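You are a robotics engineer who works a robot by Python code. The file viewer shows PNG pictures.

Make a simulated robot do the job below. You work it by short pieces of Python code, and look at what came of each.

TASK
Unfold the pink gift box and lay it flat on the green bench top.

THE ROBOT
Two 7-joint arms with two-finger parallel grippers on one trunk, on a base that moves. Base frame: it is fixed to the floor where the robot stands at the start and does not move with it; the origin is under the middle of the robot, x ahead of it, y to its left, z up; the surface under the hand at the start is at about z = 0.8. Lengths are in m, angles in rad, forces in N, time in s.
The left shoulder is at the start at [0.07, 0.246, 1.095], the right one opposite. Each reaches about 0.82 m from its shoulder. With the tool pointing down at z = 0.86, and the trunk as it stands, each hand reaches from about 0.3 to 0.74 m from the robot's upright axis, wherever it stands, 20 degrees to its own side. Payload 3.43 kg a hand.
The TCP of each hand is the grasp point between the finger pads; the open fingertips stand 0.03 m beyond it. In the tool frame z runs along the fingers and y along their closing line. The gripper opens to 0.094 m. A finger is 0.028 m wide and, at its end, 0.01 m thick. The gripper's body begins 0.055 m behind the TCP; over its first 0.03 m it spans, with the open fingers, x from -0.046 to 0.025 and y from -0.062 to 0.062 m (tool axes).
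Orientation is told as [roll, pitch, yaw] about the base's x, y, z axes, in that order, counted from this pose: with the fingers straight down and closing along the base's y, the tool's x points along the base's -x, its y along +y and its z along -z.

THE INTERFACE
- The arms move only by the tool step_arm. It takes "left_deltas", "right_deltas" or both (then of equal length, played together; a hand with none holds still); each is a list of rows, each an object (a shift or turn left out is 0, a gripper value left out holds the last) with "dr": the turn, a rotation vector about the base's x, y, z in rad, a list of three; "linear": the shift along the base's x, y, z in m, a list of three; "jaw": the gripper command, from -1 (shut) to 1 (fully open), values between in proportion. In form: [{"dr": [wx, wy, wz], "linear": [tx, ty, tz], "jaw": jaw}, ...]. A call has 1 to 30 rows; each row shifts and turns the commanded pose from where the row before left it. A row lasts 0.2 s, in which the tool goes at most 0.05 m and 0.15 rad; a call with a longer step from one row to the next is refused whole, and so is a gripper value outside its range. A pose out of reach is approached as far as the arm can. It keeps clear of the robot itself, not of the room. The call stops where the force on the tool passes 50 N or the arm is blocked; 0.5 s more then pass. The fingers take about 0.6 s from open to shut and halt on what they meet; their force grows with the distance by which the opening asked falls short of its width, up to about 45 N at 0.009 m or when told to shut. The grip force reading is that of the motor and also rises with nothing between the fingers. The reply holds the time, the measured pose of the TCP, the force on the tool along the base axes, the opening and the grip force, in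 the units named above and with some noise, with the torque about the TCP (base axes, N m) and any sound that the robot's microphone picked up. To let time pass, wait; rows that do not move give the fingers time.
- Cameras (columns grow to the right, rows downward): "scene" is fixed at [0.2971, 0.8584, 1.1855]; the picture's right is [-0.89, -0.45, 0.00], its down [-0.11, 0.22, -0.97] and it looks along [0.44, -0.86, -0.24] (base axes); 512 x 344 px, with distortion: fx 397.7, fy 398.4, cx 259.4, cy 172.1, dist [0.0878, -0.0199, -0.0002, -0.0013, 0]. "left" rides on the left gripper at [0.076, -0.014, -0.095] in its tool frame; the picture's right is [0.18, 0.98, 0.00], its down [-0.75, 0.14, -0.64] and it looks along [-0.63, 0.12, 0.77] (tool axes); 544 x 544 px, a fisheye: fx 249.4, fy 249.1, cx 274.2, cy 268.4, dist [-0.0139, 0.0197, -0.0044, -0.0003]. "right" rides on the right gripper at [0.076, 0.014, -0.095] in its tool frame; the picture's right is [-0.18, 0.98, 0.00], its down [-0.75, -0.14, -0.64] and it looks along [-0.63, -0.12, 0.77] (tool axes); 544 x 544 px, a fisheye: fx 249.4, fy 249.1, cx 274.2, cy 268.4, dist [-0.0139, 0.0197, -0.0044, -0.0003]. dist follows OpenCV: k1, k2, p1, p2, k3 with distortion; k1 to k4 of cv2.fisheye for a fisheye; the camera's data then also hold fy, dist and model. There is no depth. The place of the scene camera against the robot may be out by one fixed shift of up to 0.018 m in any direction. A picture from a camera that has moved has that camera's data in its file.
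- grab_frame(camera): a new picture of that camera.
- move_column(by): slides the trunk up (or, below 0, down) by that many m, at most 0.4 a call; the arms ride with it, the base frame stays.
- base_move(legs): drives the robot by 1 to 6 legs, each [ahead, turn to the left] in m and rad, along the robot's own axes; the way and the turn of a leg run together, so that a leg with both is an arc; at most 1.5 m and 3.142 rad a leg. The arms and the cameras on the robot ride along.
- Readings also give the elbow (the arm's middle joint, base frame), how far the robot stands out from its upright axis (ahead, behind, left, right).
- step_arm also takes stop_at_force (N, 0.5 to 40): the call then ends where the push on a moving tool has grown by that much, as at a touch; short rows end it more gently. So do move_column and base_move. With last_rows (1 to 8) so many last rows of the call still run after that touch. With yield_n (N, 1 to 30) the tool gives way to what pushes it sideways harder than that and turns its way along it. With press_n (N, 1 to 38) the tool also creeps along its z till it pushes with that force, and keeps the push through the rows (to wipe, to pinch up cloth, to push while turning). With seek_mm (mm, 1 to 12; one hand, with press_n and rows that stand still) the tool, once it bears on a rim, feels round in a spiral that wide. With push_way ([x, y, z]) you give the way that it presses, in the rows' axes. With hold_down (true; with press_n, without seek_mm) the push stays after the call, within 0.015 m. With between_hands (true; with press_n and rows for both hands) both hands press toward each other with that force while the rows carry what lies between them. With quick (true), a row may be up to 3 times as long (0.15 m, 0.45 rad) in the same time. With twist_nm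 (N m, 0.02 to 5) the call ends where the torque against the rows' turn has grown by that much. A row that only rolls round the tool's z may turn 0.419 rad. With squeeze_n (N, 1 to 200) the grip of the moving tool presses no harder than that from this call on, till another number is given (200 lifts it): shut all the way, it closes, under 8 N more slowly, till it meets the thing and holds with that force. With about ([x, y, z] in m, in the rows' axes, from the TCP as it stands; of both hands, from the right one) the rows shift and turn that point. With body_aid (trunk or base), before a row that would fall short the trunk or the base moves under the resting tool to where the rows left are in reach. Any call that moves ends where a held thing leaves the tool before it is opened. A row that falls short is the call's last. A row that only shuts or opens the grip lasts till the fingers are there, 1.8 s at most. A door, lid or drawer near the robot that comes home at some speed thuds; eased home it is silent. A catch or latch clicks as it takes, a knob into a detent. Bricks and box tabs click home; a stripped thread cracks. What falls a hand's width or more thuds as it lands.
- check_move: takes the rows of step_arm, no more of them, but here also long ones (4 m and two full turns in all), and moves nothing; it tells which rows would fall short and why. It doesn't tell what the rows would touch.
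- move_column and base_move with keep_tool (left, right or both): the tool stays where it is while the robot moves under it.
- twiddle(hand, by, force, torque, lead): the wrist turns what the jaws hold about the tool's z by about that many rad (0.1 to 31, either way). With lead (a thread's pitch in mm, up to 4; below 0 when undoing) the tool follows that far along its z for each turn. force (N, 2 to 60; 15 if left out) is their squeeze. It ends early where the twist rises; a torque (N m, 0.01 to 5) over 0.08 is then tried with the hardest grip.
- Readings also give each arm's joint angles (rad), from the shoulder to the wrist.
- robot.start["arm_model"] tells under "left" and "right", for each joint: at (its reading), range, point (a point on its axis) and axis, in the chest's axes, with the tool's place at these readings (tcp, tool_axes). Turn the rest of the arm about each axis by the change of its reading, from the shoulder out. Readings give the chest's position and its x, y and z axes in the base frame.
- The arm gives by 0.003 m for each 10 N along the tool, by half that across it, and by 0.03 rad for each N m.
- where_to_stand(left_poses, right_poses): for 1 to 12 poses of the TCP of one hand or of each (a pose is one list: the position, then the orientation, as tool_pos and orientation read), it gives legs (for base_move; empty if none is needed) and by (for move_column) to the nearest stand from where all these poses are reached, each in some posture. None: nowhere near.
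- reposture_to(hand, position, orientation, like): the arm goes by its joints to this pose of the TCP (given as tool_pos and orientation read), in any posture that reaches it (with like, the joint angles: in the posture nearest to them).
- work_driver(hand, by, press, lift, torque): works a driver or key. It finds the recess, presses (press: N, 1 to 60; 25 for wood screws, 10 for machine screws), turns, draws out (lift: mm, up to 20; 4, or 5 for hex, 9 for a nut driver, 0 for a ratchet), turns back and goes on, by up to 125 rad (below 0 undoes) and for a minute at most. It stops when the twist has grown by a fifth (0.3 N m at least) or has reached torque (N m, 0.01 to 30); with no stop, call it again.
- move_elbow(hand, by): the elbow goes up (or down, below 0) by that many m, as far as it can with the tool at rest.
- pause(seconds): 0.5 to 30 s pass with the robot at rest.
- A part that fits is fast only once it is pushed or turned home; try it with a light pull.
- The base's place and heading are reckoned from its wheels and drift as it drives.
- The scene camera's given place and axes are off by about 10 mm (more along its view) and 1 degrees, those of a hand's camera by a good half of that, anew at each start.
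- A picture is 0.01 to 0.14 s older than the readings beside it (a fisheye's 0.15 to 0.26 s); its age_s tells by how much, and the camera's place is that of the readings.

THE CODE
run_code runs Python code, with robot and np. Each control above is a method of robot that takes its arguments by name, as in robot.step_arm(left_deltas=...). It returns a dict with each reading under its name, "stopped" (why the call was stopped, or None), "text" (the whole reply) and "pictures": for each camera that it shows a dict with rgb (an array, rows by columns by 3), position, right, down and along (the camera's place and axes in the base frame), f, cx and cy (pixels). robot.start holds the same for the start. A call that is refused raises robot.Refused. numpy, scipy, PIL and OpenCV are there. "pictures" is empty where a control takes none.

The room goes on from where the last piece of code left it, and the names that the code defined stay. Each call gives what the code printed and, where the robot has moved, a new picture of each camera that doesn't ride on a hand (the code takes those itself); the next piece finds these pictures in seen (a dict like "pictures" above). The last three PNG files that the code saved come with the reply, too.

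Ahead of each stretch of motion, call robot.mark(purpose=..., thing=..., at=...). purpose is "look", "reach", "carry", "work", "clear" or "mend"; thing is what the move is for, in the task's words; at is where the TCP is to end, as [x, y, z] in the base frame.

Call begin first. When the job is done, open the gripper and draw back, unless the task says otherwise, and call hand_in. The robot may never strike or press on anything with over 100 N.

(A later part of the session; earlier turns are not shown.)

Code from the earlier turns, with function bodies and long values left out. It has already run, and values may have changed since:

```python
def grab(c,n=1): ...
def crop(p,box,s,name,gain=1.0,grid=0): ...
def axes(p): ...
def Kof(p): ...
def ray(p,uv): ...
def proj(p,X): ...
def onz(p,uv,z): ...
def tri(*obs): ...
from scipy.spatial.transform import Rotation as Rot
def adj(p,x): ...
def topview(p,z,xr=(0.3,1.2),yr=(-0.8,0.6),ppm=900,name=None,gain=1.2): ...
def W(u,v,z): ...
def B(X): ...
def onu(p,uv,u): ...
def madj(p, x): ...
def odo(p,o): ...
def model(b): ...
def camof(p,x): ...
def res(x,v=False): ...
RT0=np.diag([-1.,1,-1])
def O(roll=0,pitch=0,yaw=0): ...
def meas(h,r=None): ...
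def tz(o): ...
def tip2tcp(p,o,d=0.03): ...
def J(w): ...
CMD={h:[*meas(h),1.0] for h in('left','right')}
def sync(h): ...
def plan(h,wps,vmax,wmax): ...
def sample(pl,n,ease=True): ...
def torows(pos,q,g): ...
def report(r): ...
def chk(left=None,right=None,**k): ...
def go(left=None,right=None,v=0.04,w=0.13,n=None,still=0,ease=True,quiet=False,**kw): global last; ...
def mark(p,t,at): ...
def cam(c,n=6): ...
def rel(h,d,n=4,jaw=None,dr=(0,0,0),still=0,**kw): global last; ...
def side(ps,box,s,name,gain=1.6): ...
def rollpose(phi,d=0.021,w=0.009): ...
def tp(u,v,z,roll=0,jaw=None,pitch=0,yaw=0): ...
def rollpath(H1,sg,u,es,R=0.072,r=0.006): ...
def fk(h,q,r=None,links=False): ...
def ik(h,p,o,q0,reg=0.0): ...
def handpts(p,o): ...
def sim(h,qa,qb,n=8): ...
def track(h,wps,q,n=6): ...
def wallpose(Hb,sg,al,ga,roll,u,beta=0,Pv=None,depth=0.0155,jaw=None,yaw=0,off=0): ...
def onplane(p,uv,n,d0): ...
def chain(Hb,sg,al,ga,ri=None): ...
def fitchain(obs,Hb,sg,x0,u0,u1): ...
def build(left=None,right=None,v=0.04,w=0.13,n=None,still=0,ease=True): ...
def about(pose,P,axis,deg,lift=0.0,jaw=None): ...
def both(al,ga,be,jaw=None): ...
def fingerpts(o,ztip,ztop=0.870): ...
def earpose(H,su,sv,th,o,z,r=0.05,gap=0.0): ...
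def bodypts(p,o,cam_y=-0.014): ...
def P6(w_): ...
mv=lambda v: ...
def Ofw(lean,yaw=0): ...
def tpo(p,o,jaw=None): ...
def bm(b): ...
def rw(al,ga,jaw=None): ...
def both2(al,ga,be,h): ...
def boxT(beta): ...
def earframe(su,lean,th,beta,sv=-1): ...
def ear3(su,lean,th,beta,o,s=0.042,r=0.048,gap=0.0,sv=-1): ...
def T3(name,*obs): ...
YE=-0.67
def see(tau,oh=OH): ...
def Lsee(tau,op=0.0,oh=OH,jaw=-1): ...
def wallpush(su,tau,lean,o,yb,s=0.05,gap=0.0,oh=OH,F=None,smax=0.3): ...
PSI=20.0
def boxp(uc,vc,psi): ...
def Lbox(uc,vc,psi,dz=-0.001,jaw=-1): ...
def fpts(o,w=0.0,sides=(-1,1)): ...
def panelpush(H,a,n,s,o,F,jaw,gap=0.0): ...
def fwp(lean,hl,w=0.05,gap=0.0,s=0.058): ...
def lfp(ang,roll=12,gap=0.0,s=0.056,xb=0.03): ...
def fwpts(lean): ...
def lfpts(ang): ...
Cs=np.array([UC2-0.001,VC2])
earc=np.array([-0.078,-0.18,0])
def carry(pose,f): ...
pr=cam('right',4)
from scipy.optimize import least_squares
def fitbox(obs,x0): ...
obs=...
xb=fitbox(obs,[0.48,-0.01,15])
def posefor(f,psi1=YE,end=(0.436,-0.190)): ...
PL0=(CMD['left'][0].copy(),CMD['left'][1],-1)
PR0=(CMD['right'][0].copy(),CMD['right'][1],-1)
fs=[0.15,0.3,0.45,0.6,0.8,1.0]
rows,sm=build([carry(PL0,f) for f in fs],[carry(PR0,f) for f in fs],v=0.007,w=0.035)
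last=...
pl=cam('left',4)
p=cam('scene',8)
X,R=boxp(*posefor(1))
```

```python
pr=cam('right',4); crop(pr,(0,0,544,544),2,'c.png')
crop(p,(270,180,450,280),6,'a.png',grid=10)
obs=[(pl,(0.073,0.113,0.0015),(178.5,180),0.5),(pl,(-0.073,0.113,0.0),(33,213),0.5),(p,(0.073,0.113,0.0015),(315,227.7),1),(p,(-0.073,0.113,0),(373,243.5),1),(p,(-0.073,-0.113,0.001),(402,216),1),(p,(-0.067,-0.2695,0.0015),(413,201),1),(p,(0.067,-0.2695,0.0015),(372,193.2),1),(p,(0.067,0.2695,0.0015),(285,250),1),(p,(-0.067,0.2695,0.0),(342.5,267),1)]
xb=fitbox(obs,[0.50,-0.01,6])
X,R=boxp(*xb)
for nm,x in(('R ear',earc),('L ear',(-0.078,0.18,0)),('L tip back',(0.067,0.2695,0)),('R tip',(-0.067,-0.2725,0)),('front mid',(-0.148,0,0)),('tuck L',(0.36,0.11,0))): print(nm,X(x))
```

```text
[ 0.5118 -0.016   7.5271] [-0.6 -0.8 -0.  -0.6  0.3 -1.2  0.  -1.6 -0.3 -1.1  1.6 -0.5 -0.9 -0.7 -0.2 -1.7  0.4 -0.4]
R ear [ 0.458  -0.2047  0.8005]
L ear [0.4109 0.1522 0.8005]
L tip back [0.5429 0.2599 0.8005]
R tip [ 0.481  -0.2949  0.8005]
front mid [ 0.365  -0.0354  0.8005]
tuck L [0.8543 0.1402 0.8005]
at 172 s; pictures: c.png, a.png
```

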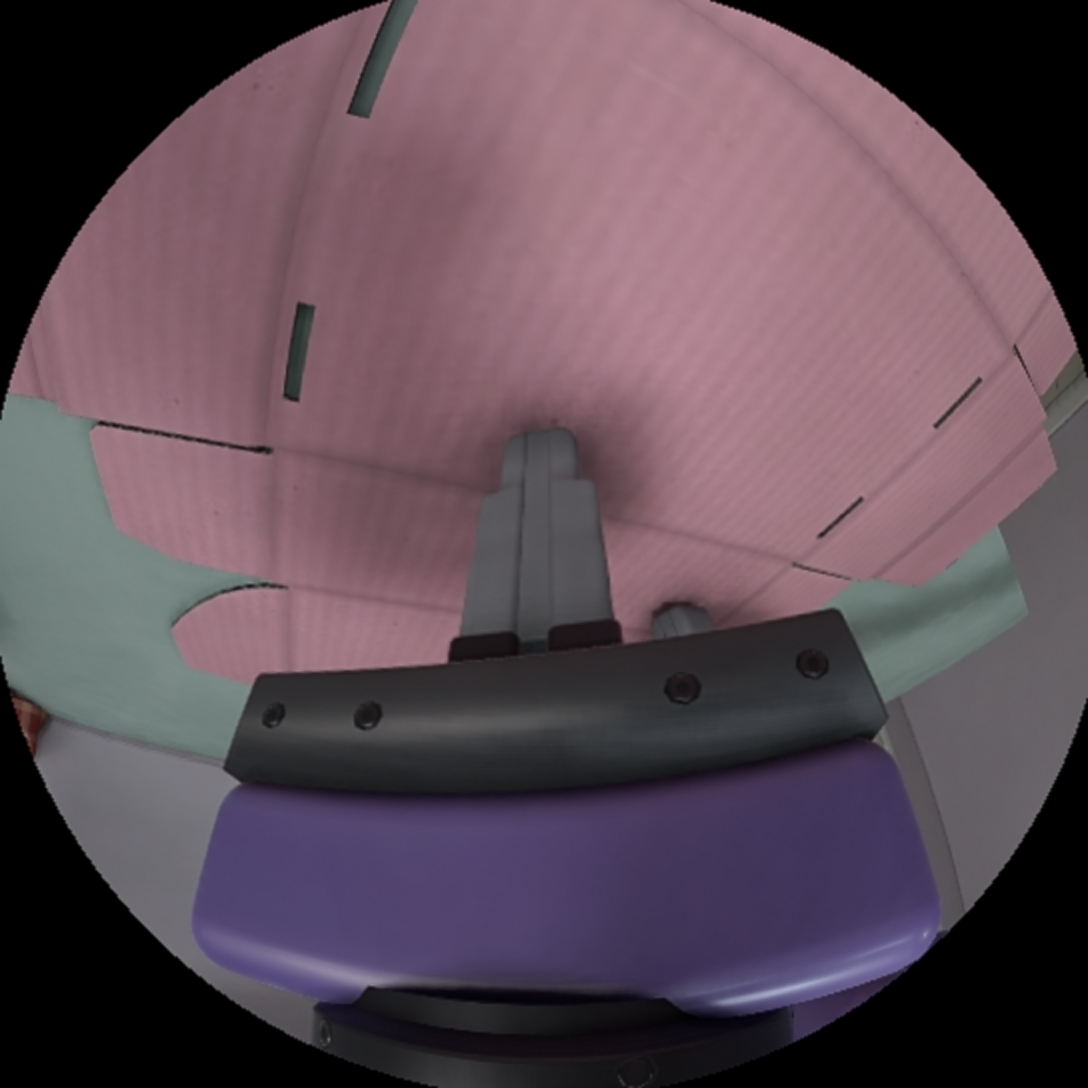

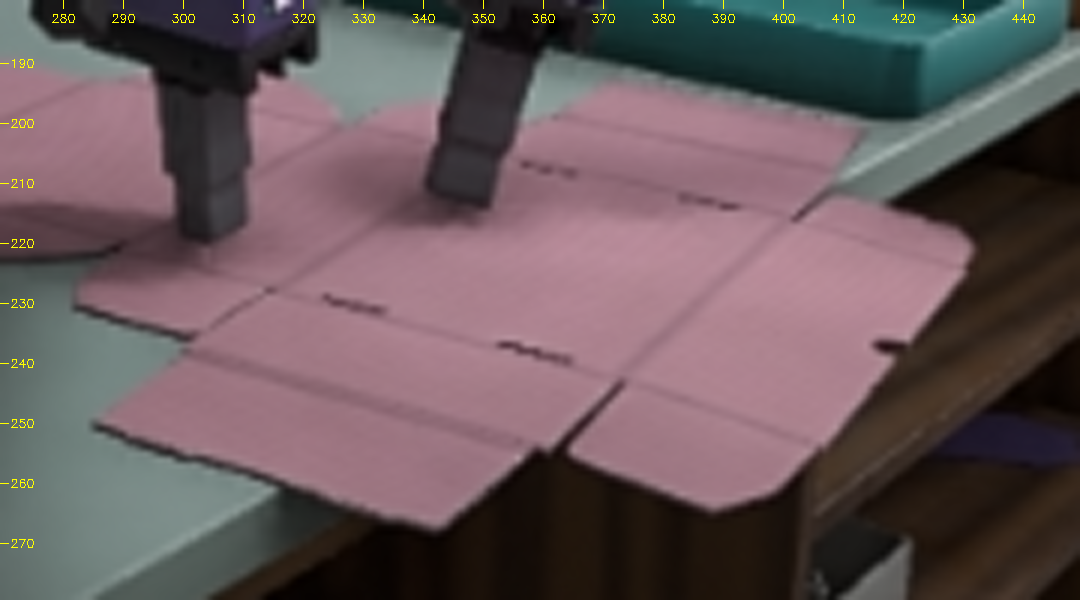

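```python
CMD['left'][0][2]=0.8305;CMD['right'][0][2]=0.8285
e_l=T3('front wall L corner',(p,(406,253.7)),(pl,(2,222)))
X,R=boxp(*xb)
print([ (z,np.round(proj(p,W(*X((-0.148,0.113,z)))),1),np.round(proj(p,W(*X((-0.148,-0.113,z)))),1)) for z in(0,-0.005,-0.01)])
PIT=42
oR=O(0,-PIT,xb[2])
def ramp(xe,ze,ye=0.004,d=0.014,o=None,gap=0.0,X=X):
    o=o or oR;Rt=o.as_matrix()@RT0
    E=X((xe,ye,0));E[2]=ze
    T=E-Rt@np.array([-0.014-gap,0,-d])
    return tpo(T,o,1)
ze=0.7905
rp=[tpo((0.56,-0.04,0.83),O(6,-14,38),-0.8),tpo((0.45,-0.04,0.85),O(2,-28,20),0.2),tpo((0.355,-0.036,0.825),O(0,-39,9),1),ramp(-0.148-0.026,ze+0.002),ramp(-0.148-0.022,ze-0.002)]
lp=[tpo((0.618,0.078,0.835),CMD['left'][1],-1),tpo((0.58,0.13,0.90),O(0,-11,-92),-0.3),tpo((0.54,0.18,0.95),O(0,-11,-88),0.5),tpo((0.51,0.21,0.975),O(0,-11,-85),1),tpo((0.505,0.215,0.98),O(0,-11,-85),1)]
for w_ in rp: print(w_[0]+0.03*tz(w_[1]))
nxt=[ramp(-0.148,ze),ramp(-0.146,0.838),ramp(-0.006,0.838)]
for w_ in nxt: print(w_[0]+0.03*tz(w_[1]))
chk(lp+[lp[-1]]*3,rp+nxt,v=0.045,w=0.14,ease=False)
```

```text
front wall L corner [0.3512 0.0776 0.7959] [array([ 0.6, -1. ]), array([ 0.8, -2.3])]
[(0, array([407.4, 250.7]), array([431.4, 221.4])), (-0.005, array([407.1, 252.9]), array([431.2, 223.3])), (-0.01, array([406.9, 255. ]), array([431. , 225.1]))]
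[ 0.56 -0.04  0.83]
[ 0.45 -0.04  0.85]
[ 0.355 -0.036  0.825]
[ 0.3377 -0.035   0.7727]
[ 0.3417 -0.0345  0.7687]
[ 0.3635 -0.0316  0.7707]
[ 0.3655 -0.0313  0.8182]
[ 0.5043 -0.013   0.8182]
18 right hand would fall short: row 8, 9 (row 8: joint 4 at its end (1 is at the shoulder); short by 0.011 m and 0.017 rad; another posture of the arm reaches the last pose; with body_aid the robot looks for a place from which the rows are in reach)
at 172 s; pictures: scene
```

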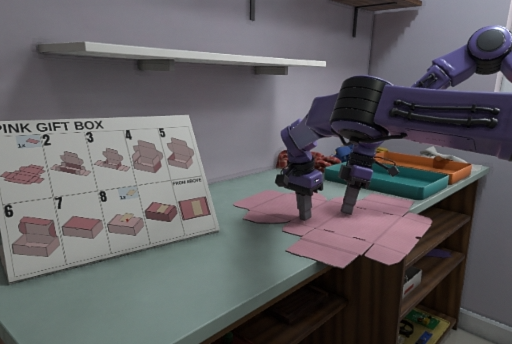

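```python
PIT=40
oR=O(0,-PIT,xb[2])
rp=[tpo((0.56,-0.04,0.828),O(6,-12,38),-0.8),tpo((0.45,-0.04,0.842),O(2,-20,20),0.2),tpo((0.352,-0.036,0.822),O(0,-30,9),1),ramp(-0.148-0.026,ze+0.006,o=O(0,-37,xb[2])),ramp(-0.148-0.018,ze-0.002)]
nxt=[ramp(-0.148,ze),ramp(-0.146,0.838),ramp(-0.006,0.838)]
for w_ in rp+nxt: print(w_[0]+0.03*tz(w_[1]))
chk(lp+[lp[-1]]*3,rp+nxt,v=0.03,w=0.14,ease=False)
```

```text
[ 0.56  -0.04   0.828]
[ 0.45  -0.04   0.842]
[ 0.352 -0.036  0.822]
[ 0.336  -0.0352  0.7769]
[ 0.345  -0.034   0.7688]
[ 0.3628 -0.0317  0.7708]
[ 0.3648 -0.0314  0.8183]
[ 0.5036 -0.0131  0.8183]
18 right hand would fall short: row 9 (row 9: joint 4 at its end (1 is at the shoulder); short by 0.008 m and 0.017 rad; another posture of the arm reaches the last pose; with body_aid the robot looks for a place from which the rows are in reach)
at 172 s; pictures: scene
```

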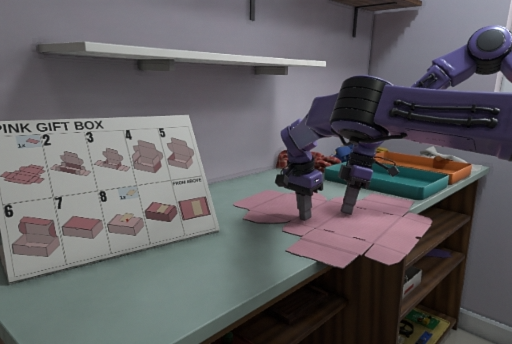

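```python
rp=[tpo((0.56,-0.04,0.828),O(6,-10,38),-0.8),tpo((0.45,-0.04,0.84),O(2,-14,20),0.2),tpo((0.35,-0.036,0.822),O(0,-20,9),1),ramp(-0.148-0.022,ze+0.003,o=O(0,-28,xb[2])),ramp(-0.148-0.012,ze-0.002)]
for w_ in rp: print(w_[0]+0.03*tz(w_[1]))
chk(lp+[lp[-1]]*3,rp+nxt,v=0.02,w=0.14,ease=False)
chk(lp,rp,v=0.025,w=0.12)
```

```text
[ 0.56  -0.04   0.828]
[ 0.45 -0.04  0.84]
[ 0.35  -0.036  0.822]
[ 0.337  -0.0351  0.7746]
[ 0.3509 -0.0332  0.7688]
27 right hand would fall short: row 20 (row 20: joint 4 at its end (1 is at the shoulder); short by 0.004 m and 0.0 rad; another posture of the arm reaches the last pose; with body_aid the robot looks for a place from which the rows are in reach)
16 every row is in reach
at 172 s; pictures: scene
```

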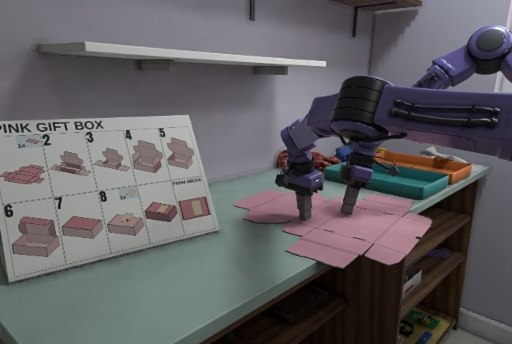

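```python
PIT=38
oR=O(0,-PIT,xb[2])
rp[-1]=ramp(-0.148-0.010,ze-0.002)
mark('reach','front edge of the pink gift box',rp[-1][0])
go(lp,rp,v=0.026,w=0.12,still=1)
pr=cam('right',4); crop(pr,(0,0,544,544),2,'c.png')
pl=cam('left',4); crop(pl,(0,0,544,544),2,'b.png')
p=cam('scene',8); crop(p,(200,150,500,320),4,'a.png',grid=20)
print(last['text'])
```

```text
left tcp [0.5056 0.221  1.0098] tip [0.5063 0.2155 0.9803] rpy [  0.5 -10.7 -85.2] F [-0.1  0.5  0.3] T [ 0.03  0.02 -0.01] w 0.0941 g 0.0 err mm [1.1 0.3 0.4]
right tcp [ 0.334  -0.0345  0.7934] tip [ 0.3522 -0.032   0.7697] rpy [ -0.1 -37.7   7.8] F [ 0.5 -0.3  0. ] T [ 0.02 -0.02  0.  ] w 0.0938 g 0.0 err mm [0.1 1.  0.9]
stopped: None ['time: 177.1', "left joints allow a turn about the tool's z of: [3.665, -4.538]", "right joints allow a turn about the tool's z of: [1.571, -1.222]"]
time: 177.1
left_tool_pos: [0.5464, 0.0766, 1.0098]
left_orientation: [0.008, -0.186, -1.76]
left_ft_force: [0.0, 0.5, 0.3]
left_ft_torque: [0.03, 0.01, -0.01]
left_width: 0.0941
left_grasp_force: 0.0
left_joint angles: [2.293, 0.866, 0.976, 1.805, -0.553, -1.578, -0.269]
left_elbow: [0.3602, 0.3884, 1.2214]
right_tool_pos: [0.3124, -0.1232, 0.7934]
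right_orientation: [-0.001, -0.658, -0.136]
right_ft_force: [0.4, -0.4, 0.0]
right_ft_torque: [0.01, -0.02, 0.0]
right_width: 0.0938
right_grasp_force: 0.0
right_joint angles: [2.066, -0.009, 0.728, 2.449, -2.042, -1.396, 3.002]
right_elbow: [0.2797, -0.2894, 1.2144]
left joints allow a turn about the tool's z of: [3.665, -4.538]
right joints allow a turn about the tool's z of: [1.571, -1.222]
trunk travel left (down, up): [-0.675, 0.165]
robot x, y, heading: [0.0158, 0.0107, -0.268]
stands out: [0.56, 0.272, 0.53, 0.312]
chest position: [0.0155, 0.0124, 1.0948]
chest axes: [[0.9651, -0.2619, -0.0001], [0.2619, 0.9651, -0.0001], [0.0002, 0.0001, 1.0]]
at 177 s; pictures: scene, c.png, b.png, a.png
```

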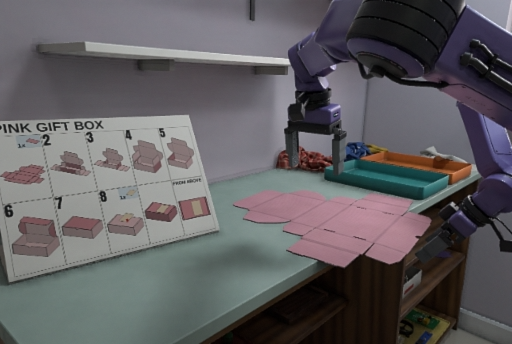

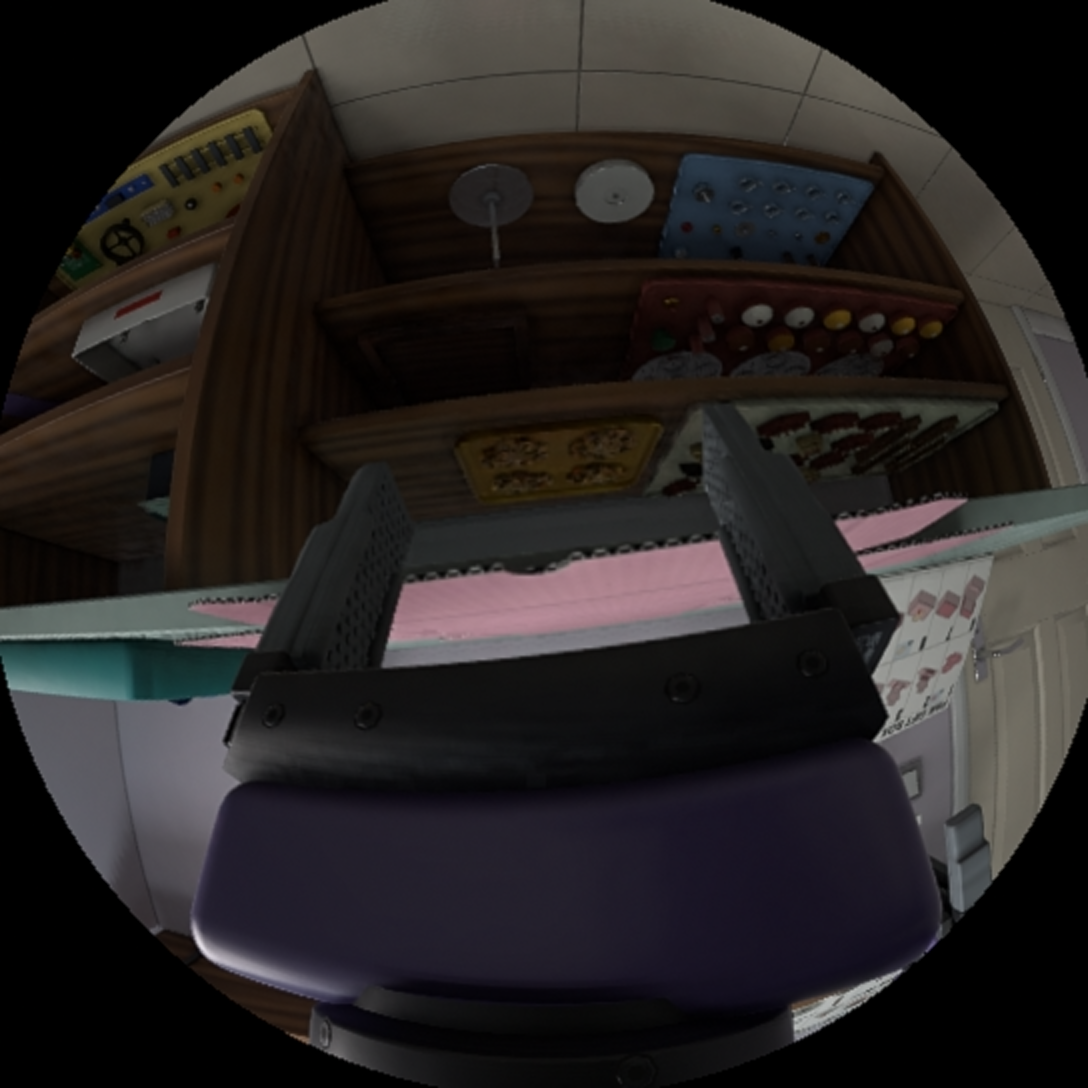

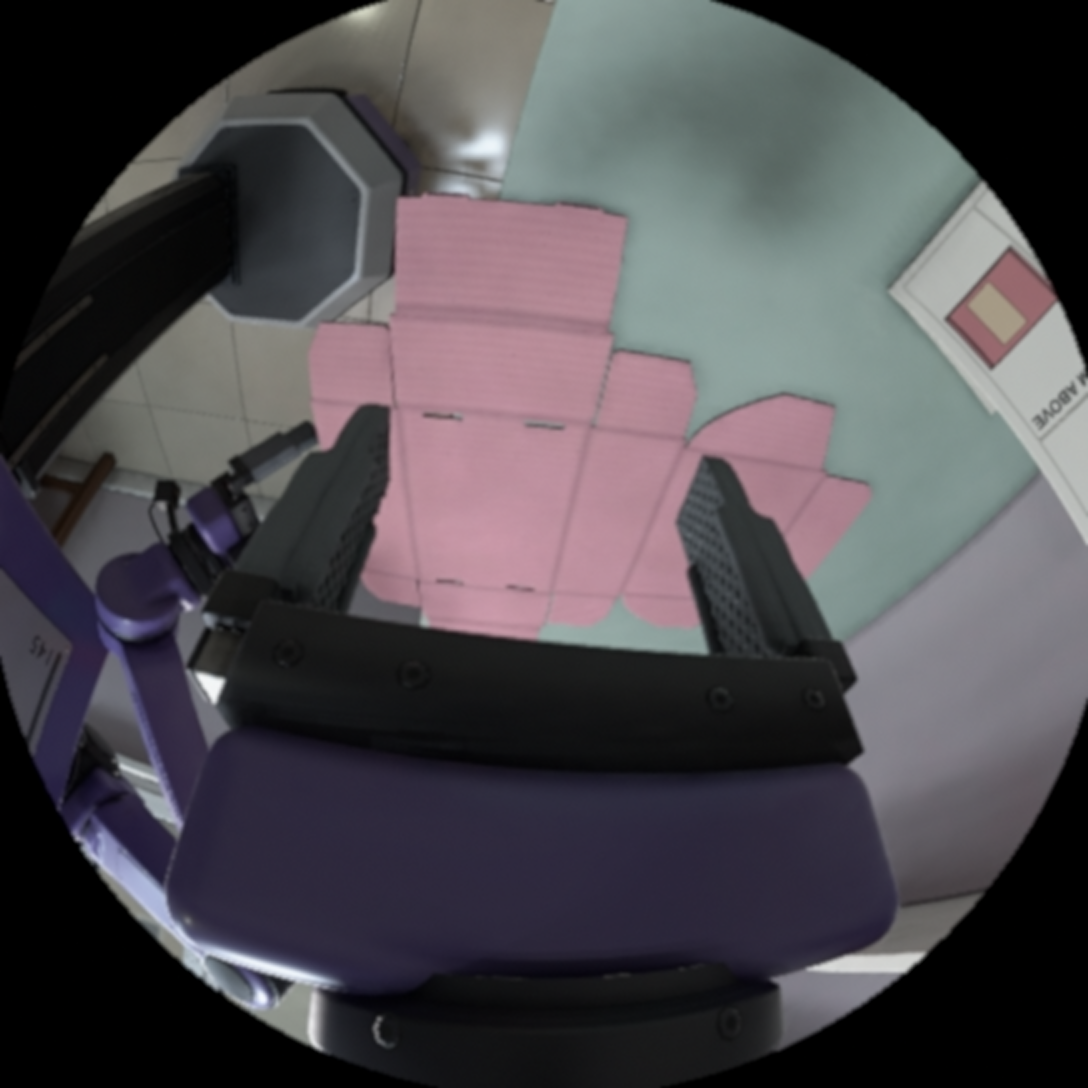

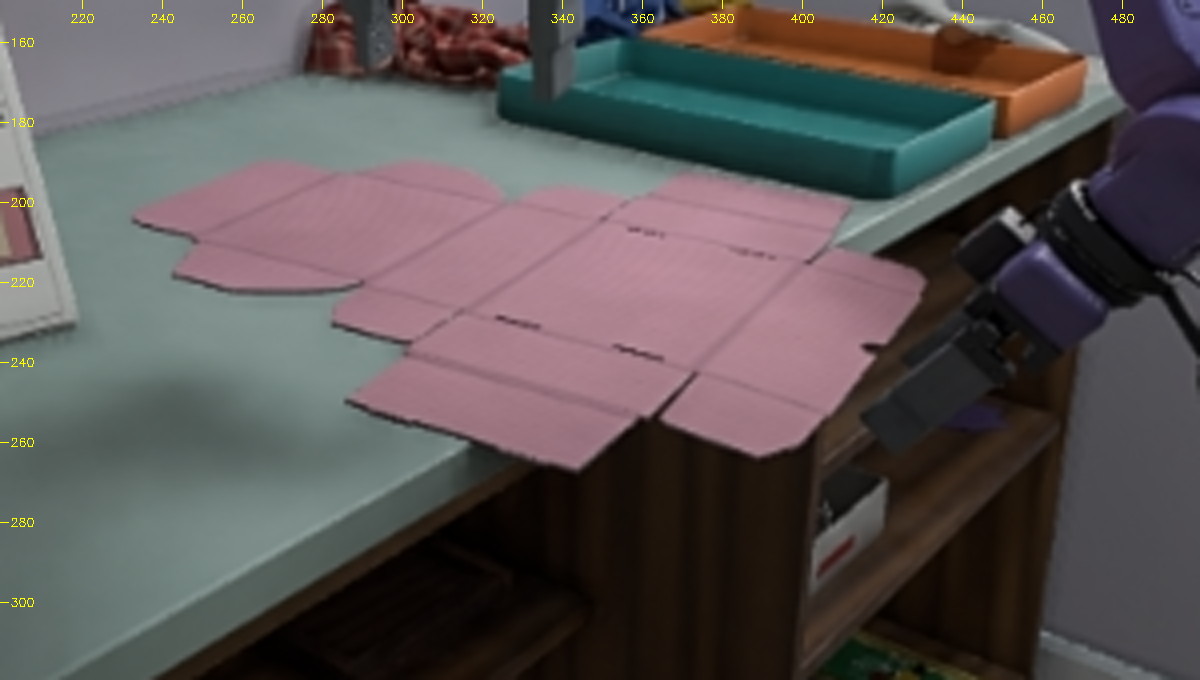

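```python
n1=T3('notch L end',(p,(418.3,238.2)),(pr,(285,280)))
n2=T3('notch R end',(p,(420.3,235.3)),(pr,(251,284.5)))
obs=[(pl,(0.073,0.113,0.0015),(298,212.5),0.5),(pl,(-0.073,0.113,0.0015),(197,203),0.5),(pl,(0.073,-0.113,0.0015),(276,296),0.5),(pl,(0.067,0.2695,0.0015),(314,108),0.5),(pl,(-0.067,0.2695,0.0015),(199,99),0.5),(p,(0.073,0.113,0.0015),(315,227.5),1),(p,(-0.073,0.113,0.0015),(373.3,243),1),(p,(-0.073,-0.113,0.0015),(401.5,215),1),(p,(-0.067,-0.2695,0.0015),(412,200.5),1),(p,(0.067,-0.2695,0.0015),(372,193.2),1),(p,(0.067,0.2695,0.0015),(286,249.5),1),(p,(-0.067,0.2695,0.0015),(344.3,266.5),1)]
xb=fitbox(obs,xb);X,R=boxp(*xb);print('front mid',X((-0.148,0,0)),'R ear',X(earc))
print('sheet corner',B(onz(pl,(445,145.5),0.7987)),B(onz(p,(218.5,230.5),0.7987)),'sheet back',B(onz(pl,(497,207),0.7987)))
crop(pr,(180,220,400,330),5,'a.png',gain=1.5,grid=10)
```

```text
notch L end [ 0.3668 -0.0282  0.7956] [array([ 0.1, -0.9]), array([ 0.7, -3.5])]
notch R end [ 0.3702 -0.0496  0.7956] [array([ 0.1, -0.9]), array([ 0.7, -3.3])]
[ 0.5121 -0.0178  8.0718] [-0.3 -0.3  0.5 -0.1  0.6  0.1  1.2 -0.9 -0.8 -1.5  0.9 -1.   0.6 -2.   0.  -0.6  1.9 -0.3 -1.6 -0.9  0.1 -1.1  0.3 -0.7]
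front mid [ 0.3655 -0.0386  0.8005] R ear [ 0.4601 -0.2069  0.8005]
sheet corner [0.7231 0.2836 0.7987] [0.7259 0.2879 0.7987] sheet back [0.9102 0.249  0.7987]
at 177 s; pictures: a.png
```

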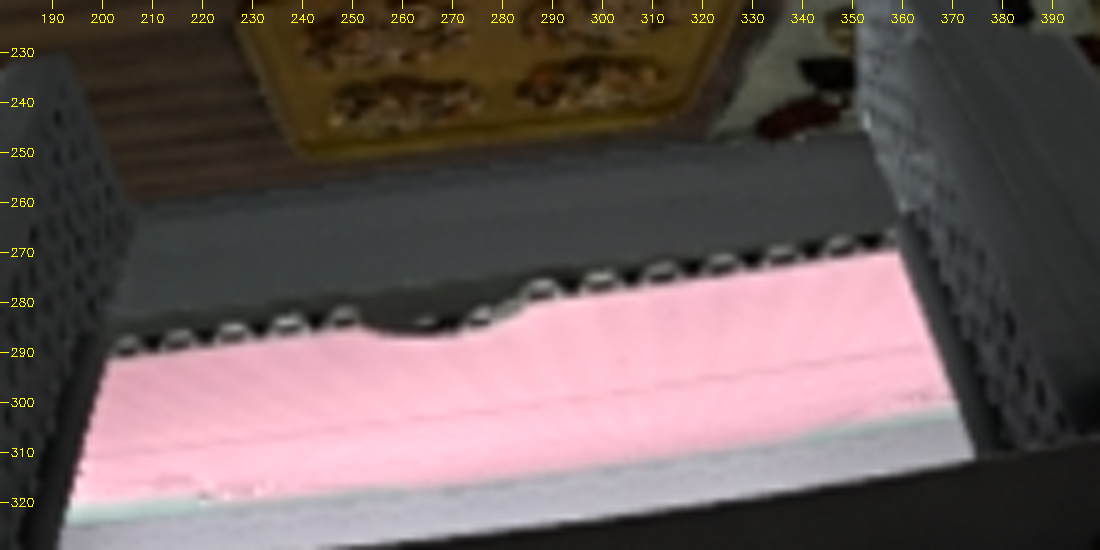

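```python
oR=O(0,-38,8.0)
rr=lambda xe,ze,ye=0.005,**k: ramp(xe,ze,ye=ye,X=X,o=k.pop('o',oR),**k)
push1=[rr(-0.147,0.7935),rr(-0.1455,0.824),rr(-0.133,0.837),rr(-0.075,0.837,0.004)]
chk(right=push1,v=0.012)
mark('carry','pink gift box',rr(-0.006,0.837)[0])
go(right=push1,v=0.012,w=0.1,still=1)
pr=cam('right',4); crop(pr,(0,0,544,544),2,'c.png')
pl=cam('left',4); crop(pl,(100,50,544,380),2,'b.png',grid=20)
p=cam('scene',8); crop(p,(200,150,500,320),4,'a.png',grid=20)
```

```text
12 every row is in reach
left tcp [0.5055 0.2211 1.0099] tip [0.5062 0.2156 0.9804] rpy [  0.5 -10.7 -85.2] F [-0.1  0.3  0.3] T [0.   0.02 0.01] w 0.0941 g 0.1 err mm [1.  0.4 0.5]
right tcp [ 0.4185 -0.029   0.8424] tip [ 0.4367 -0.0264  0.8187] rpy [  0.1 -37.9   8.1] F [-0.2 -0.1 -0.7] T [ 0.01 -0.03 -0.03] w 0.0938 g 0.2 err mm [ 1.9 -1.8  1.4]
stopped: None ['time: 180.0', "right joints allow a turn about the tool's z of: [0.524, -2.269]"]
at 180 s; pictures: scene, c.png, b.png, a.png
```

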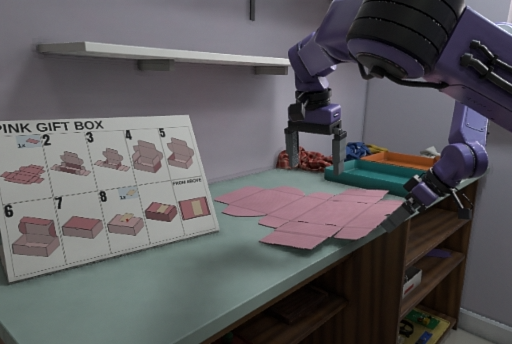

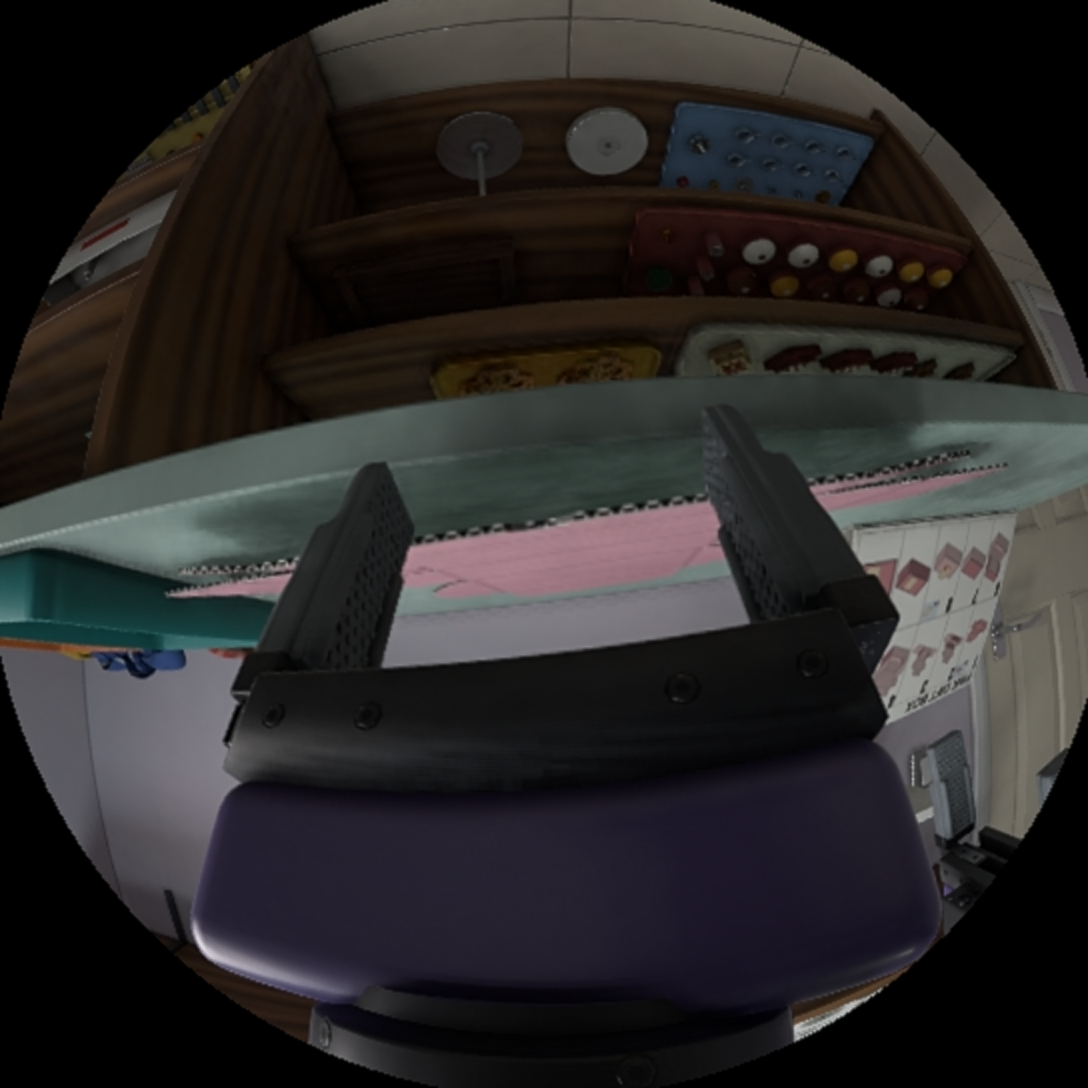

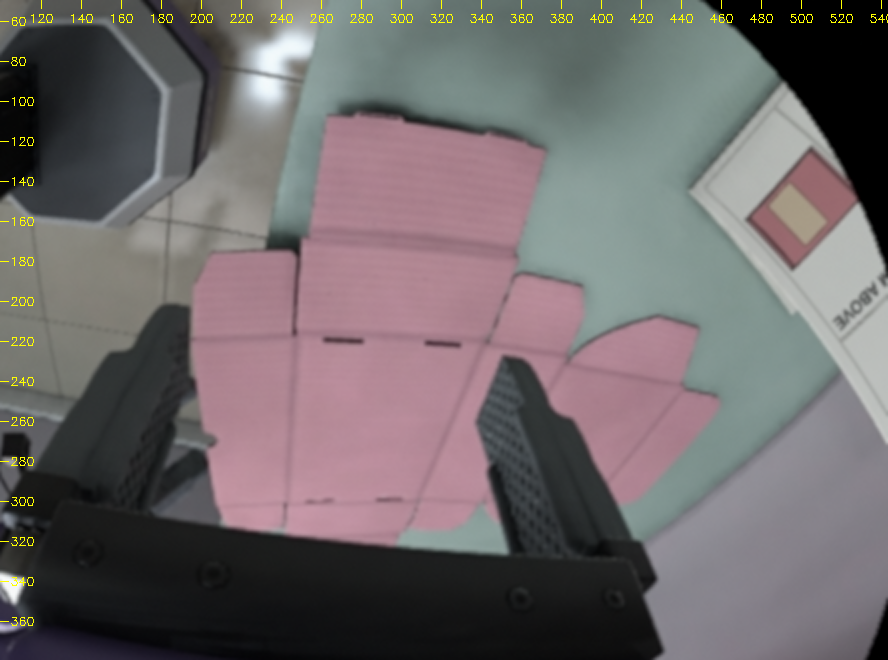

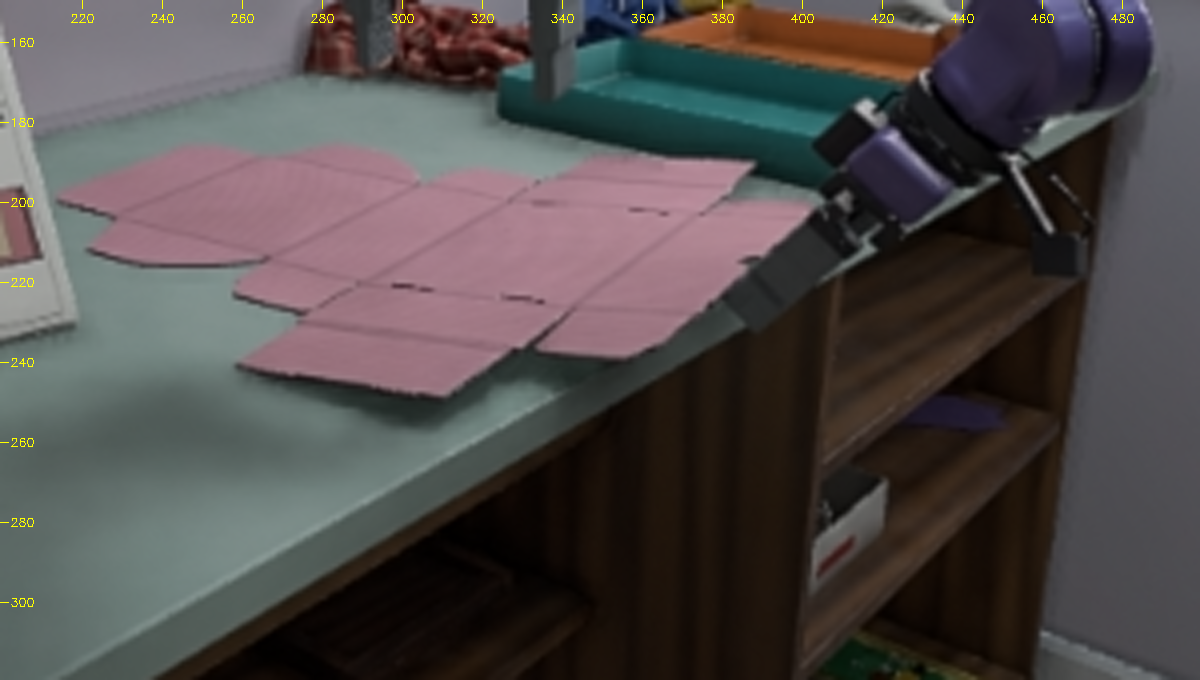

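```python
T3('notch',(p,(385,214.3)),(pl,(206.5,270)))
T3('front wall L corner',(p,(371,227)),(pl,(195,219)))
T3('front crease L',(p,(342,226)),(pl,(247,216)))
obs=[(pl,(0.073,0.113,0.0015),(343,221),0.5),(pl,(0.29,0.111,0.0015),(441,242.5),0.5),(p,(0.073,0.113,0.0015),(289,220),1),(p,(0.073,-0.113,0.0015),(326,199),1),(p,(0.29,0.111,0.0015),(228,203.7),1),(p,(0.067,0.2695,0.0015),(258.5,241),1),(pl,(0.067,0.2695,0.0015),(372,124),0.5),(p,(0.067,-0.2695,0.0015),(347,188.7),1)]
xc=fitbox(obs,[0.585,-0.008,8]);Xc,Rc=boxp(*xc)
for nm,x in(('front mid',(-0.146,0,0)),('L ear front',(-0.146,0.165,0)),('L tip back',(0.067,0.2725,0)),('R tip',(-0.067,-0.2725,0)),('dust L',(0.27,0.182,0)),('tuck R',(0.36,-0.11,0))): print(nm,Xc(x))
pp,oo=meas('right');Rt=oo.as_matrix()@RT0;T=pp+0.03*tz(oo);print('fwd corner',T+Rt@np.array([-0.014,0,0]),'low corner',T+Rt@np.array([0.014,0,0]))
crop(pr,(170,190,400,330),5,'a.png',gain=1.6,grid=10)
crop(p,(340,190,420,245),12,'b.png',gain=1.3,grid=10)
```

```text
notch [ 0.4521 -0.0297  0.832 ] [array([ 0.6, -0.5]), array([ 0.7, -0.8])]
front wall L corner [0.4306 0.0852 0.8362] [array([ 1.1, -0.7]), array([ 1.6, -1.5])]
front crease L [0.4997 0.0937 0.8205] [array([ 0.9, -0.4]), array([ 1.3, -0.9])]
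[ 0.5866 -0.0123  8.5435] [ 0.5 -0.1  3.3 -1.   2.  -0.4  1.2 -0.2 -1.9 -0.1  1.2 -1.4  1.1 -0.1  1.3 -0.7]
front mid [ 0.4422 -0.034   0.8005]
L ear front [0.4177 0.1292 0.8005]
L tip back [0.6124 0.2671 0.8005]
R tip [ 0.5608 -0.2917  0.8005]
dust L [0.8266 0.2078 0.8005]
tuck R [ 0.959  -0.0676  0.8005]
fwd corner [ 0.4477 -0.0249  0.8273] low corner [ 0.4258 -0.028   0.8101]
at 180 s; pictures: a.png, b.png
```

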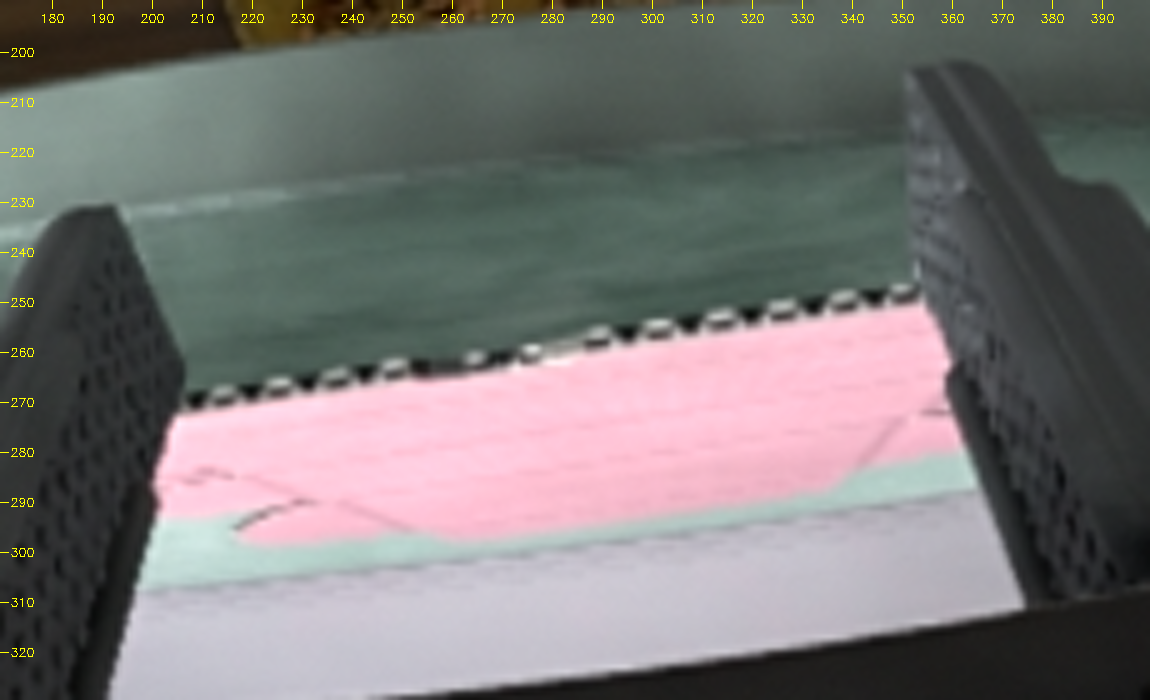

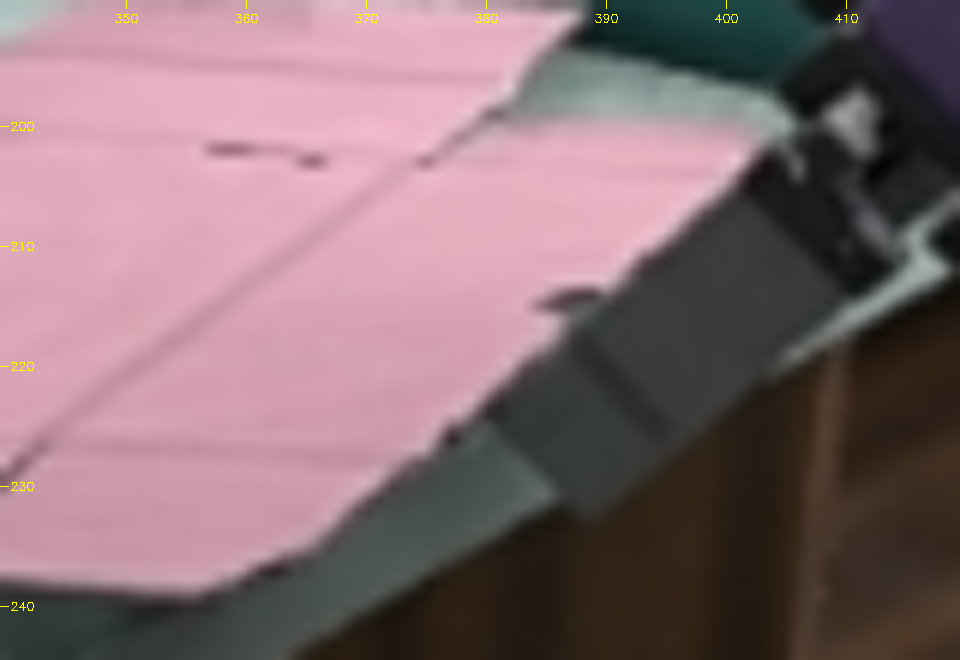

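```python
T0=CMD['right'][0]+0.03*tz(CMD['right'][1]);print(T0)
hd=np.array([np.cos(np.radians(7.5)),np.sin(np.radians(7.5)),0])
o1=O(0,-38,7.5);o2=O(0,-37,7.0);o3=O(0,-28,7.0)
push2=[tpo(T0+0.02*hd+[0,0,-0.004],o1,1),tpo(T0+0.071*hd+[0,0,-0.005],o2,1)]
out=[tpo(T0+0.060*hd+[0,0,-0.0065],O(0,-32,7),1),tpo(T0+0.03*hd+[0,0,0.004],o3,1)]
chk(right=push2+out,v=0.012)
mark('carry','pink gift box',push2[-1][0])
go(right=push2,v=0.012,w=0.1,quiet=True)
mark('clear','pink gift box',out[-1][0])
go(right=out,v=0.008,w=0.06,still=1)
pr=cam('right',6); crop(pr,(0,0,544,544),2,'c.png')
pl=cam('left',6); crop(pl,(160,50,544,380),3,'b.png',grid=20)
p=cam('scene',8); crop(p,(170,150,440,290),4,'a.png',grid=20)
```

```text
[ 0.4349 -0.0247  0.8173]
11 every row is in reach
left tcp [0.5055 0.221  1.0099] tip [0.5062 0.2154 0.9804] rpy [  0.5 -10.7 -85.2] F [0.1 0.4 0.4] T [0.04 0.04 0.03] w 0.0941 g 0.0 err mm [1.  0.3 0.5]
right tcp [ 0.4507 -0.0243  0.8485] tip [ 0.4646 -0.0224  0.822 ] rpy [  0.4 -27.8   7. ] F [-0.5  0.5 -0.1] T [-0.02  0.   -0.05] w 0.0938 g 0.0 err mm [ 0.1 -1.8  0.7]
stopped: None ['time: 183.9', "right joints allow a turn about the tool's z of: [0.873, -5.236]"]
at 184 s; pictures: scene, c.png, b.png, a.png
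```

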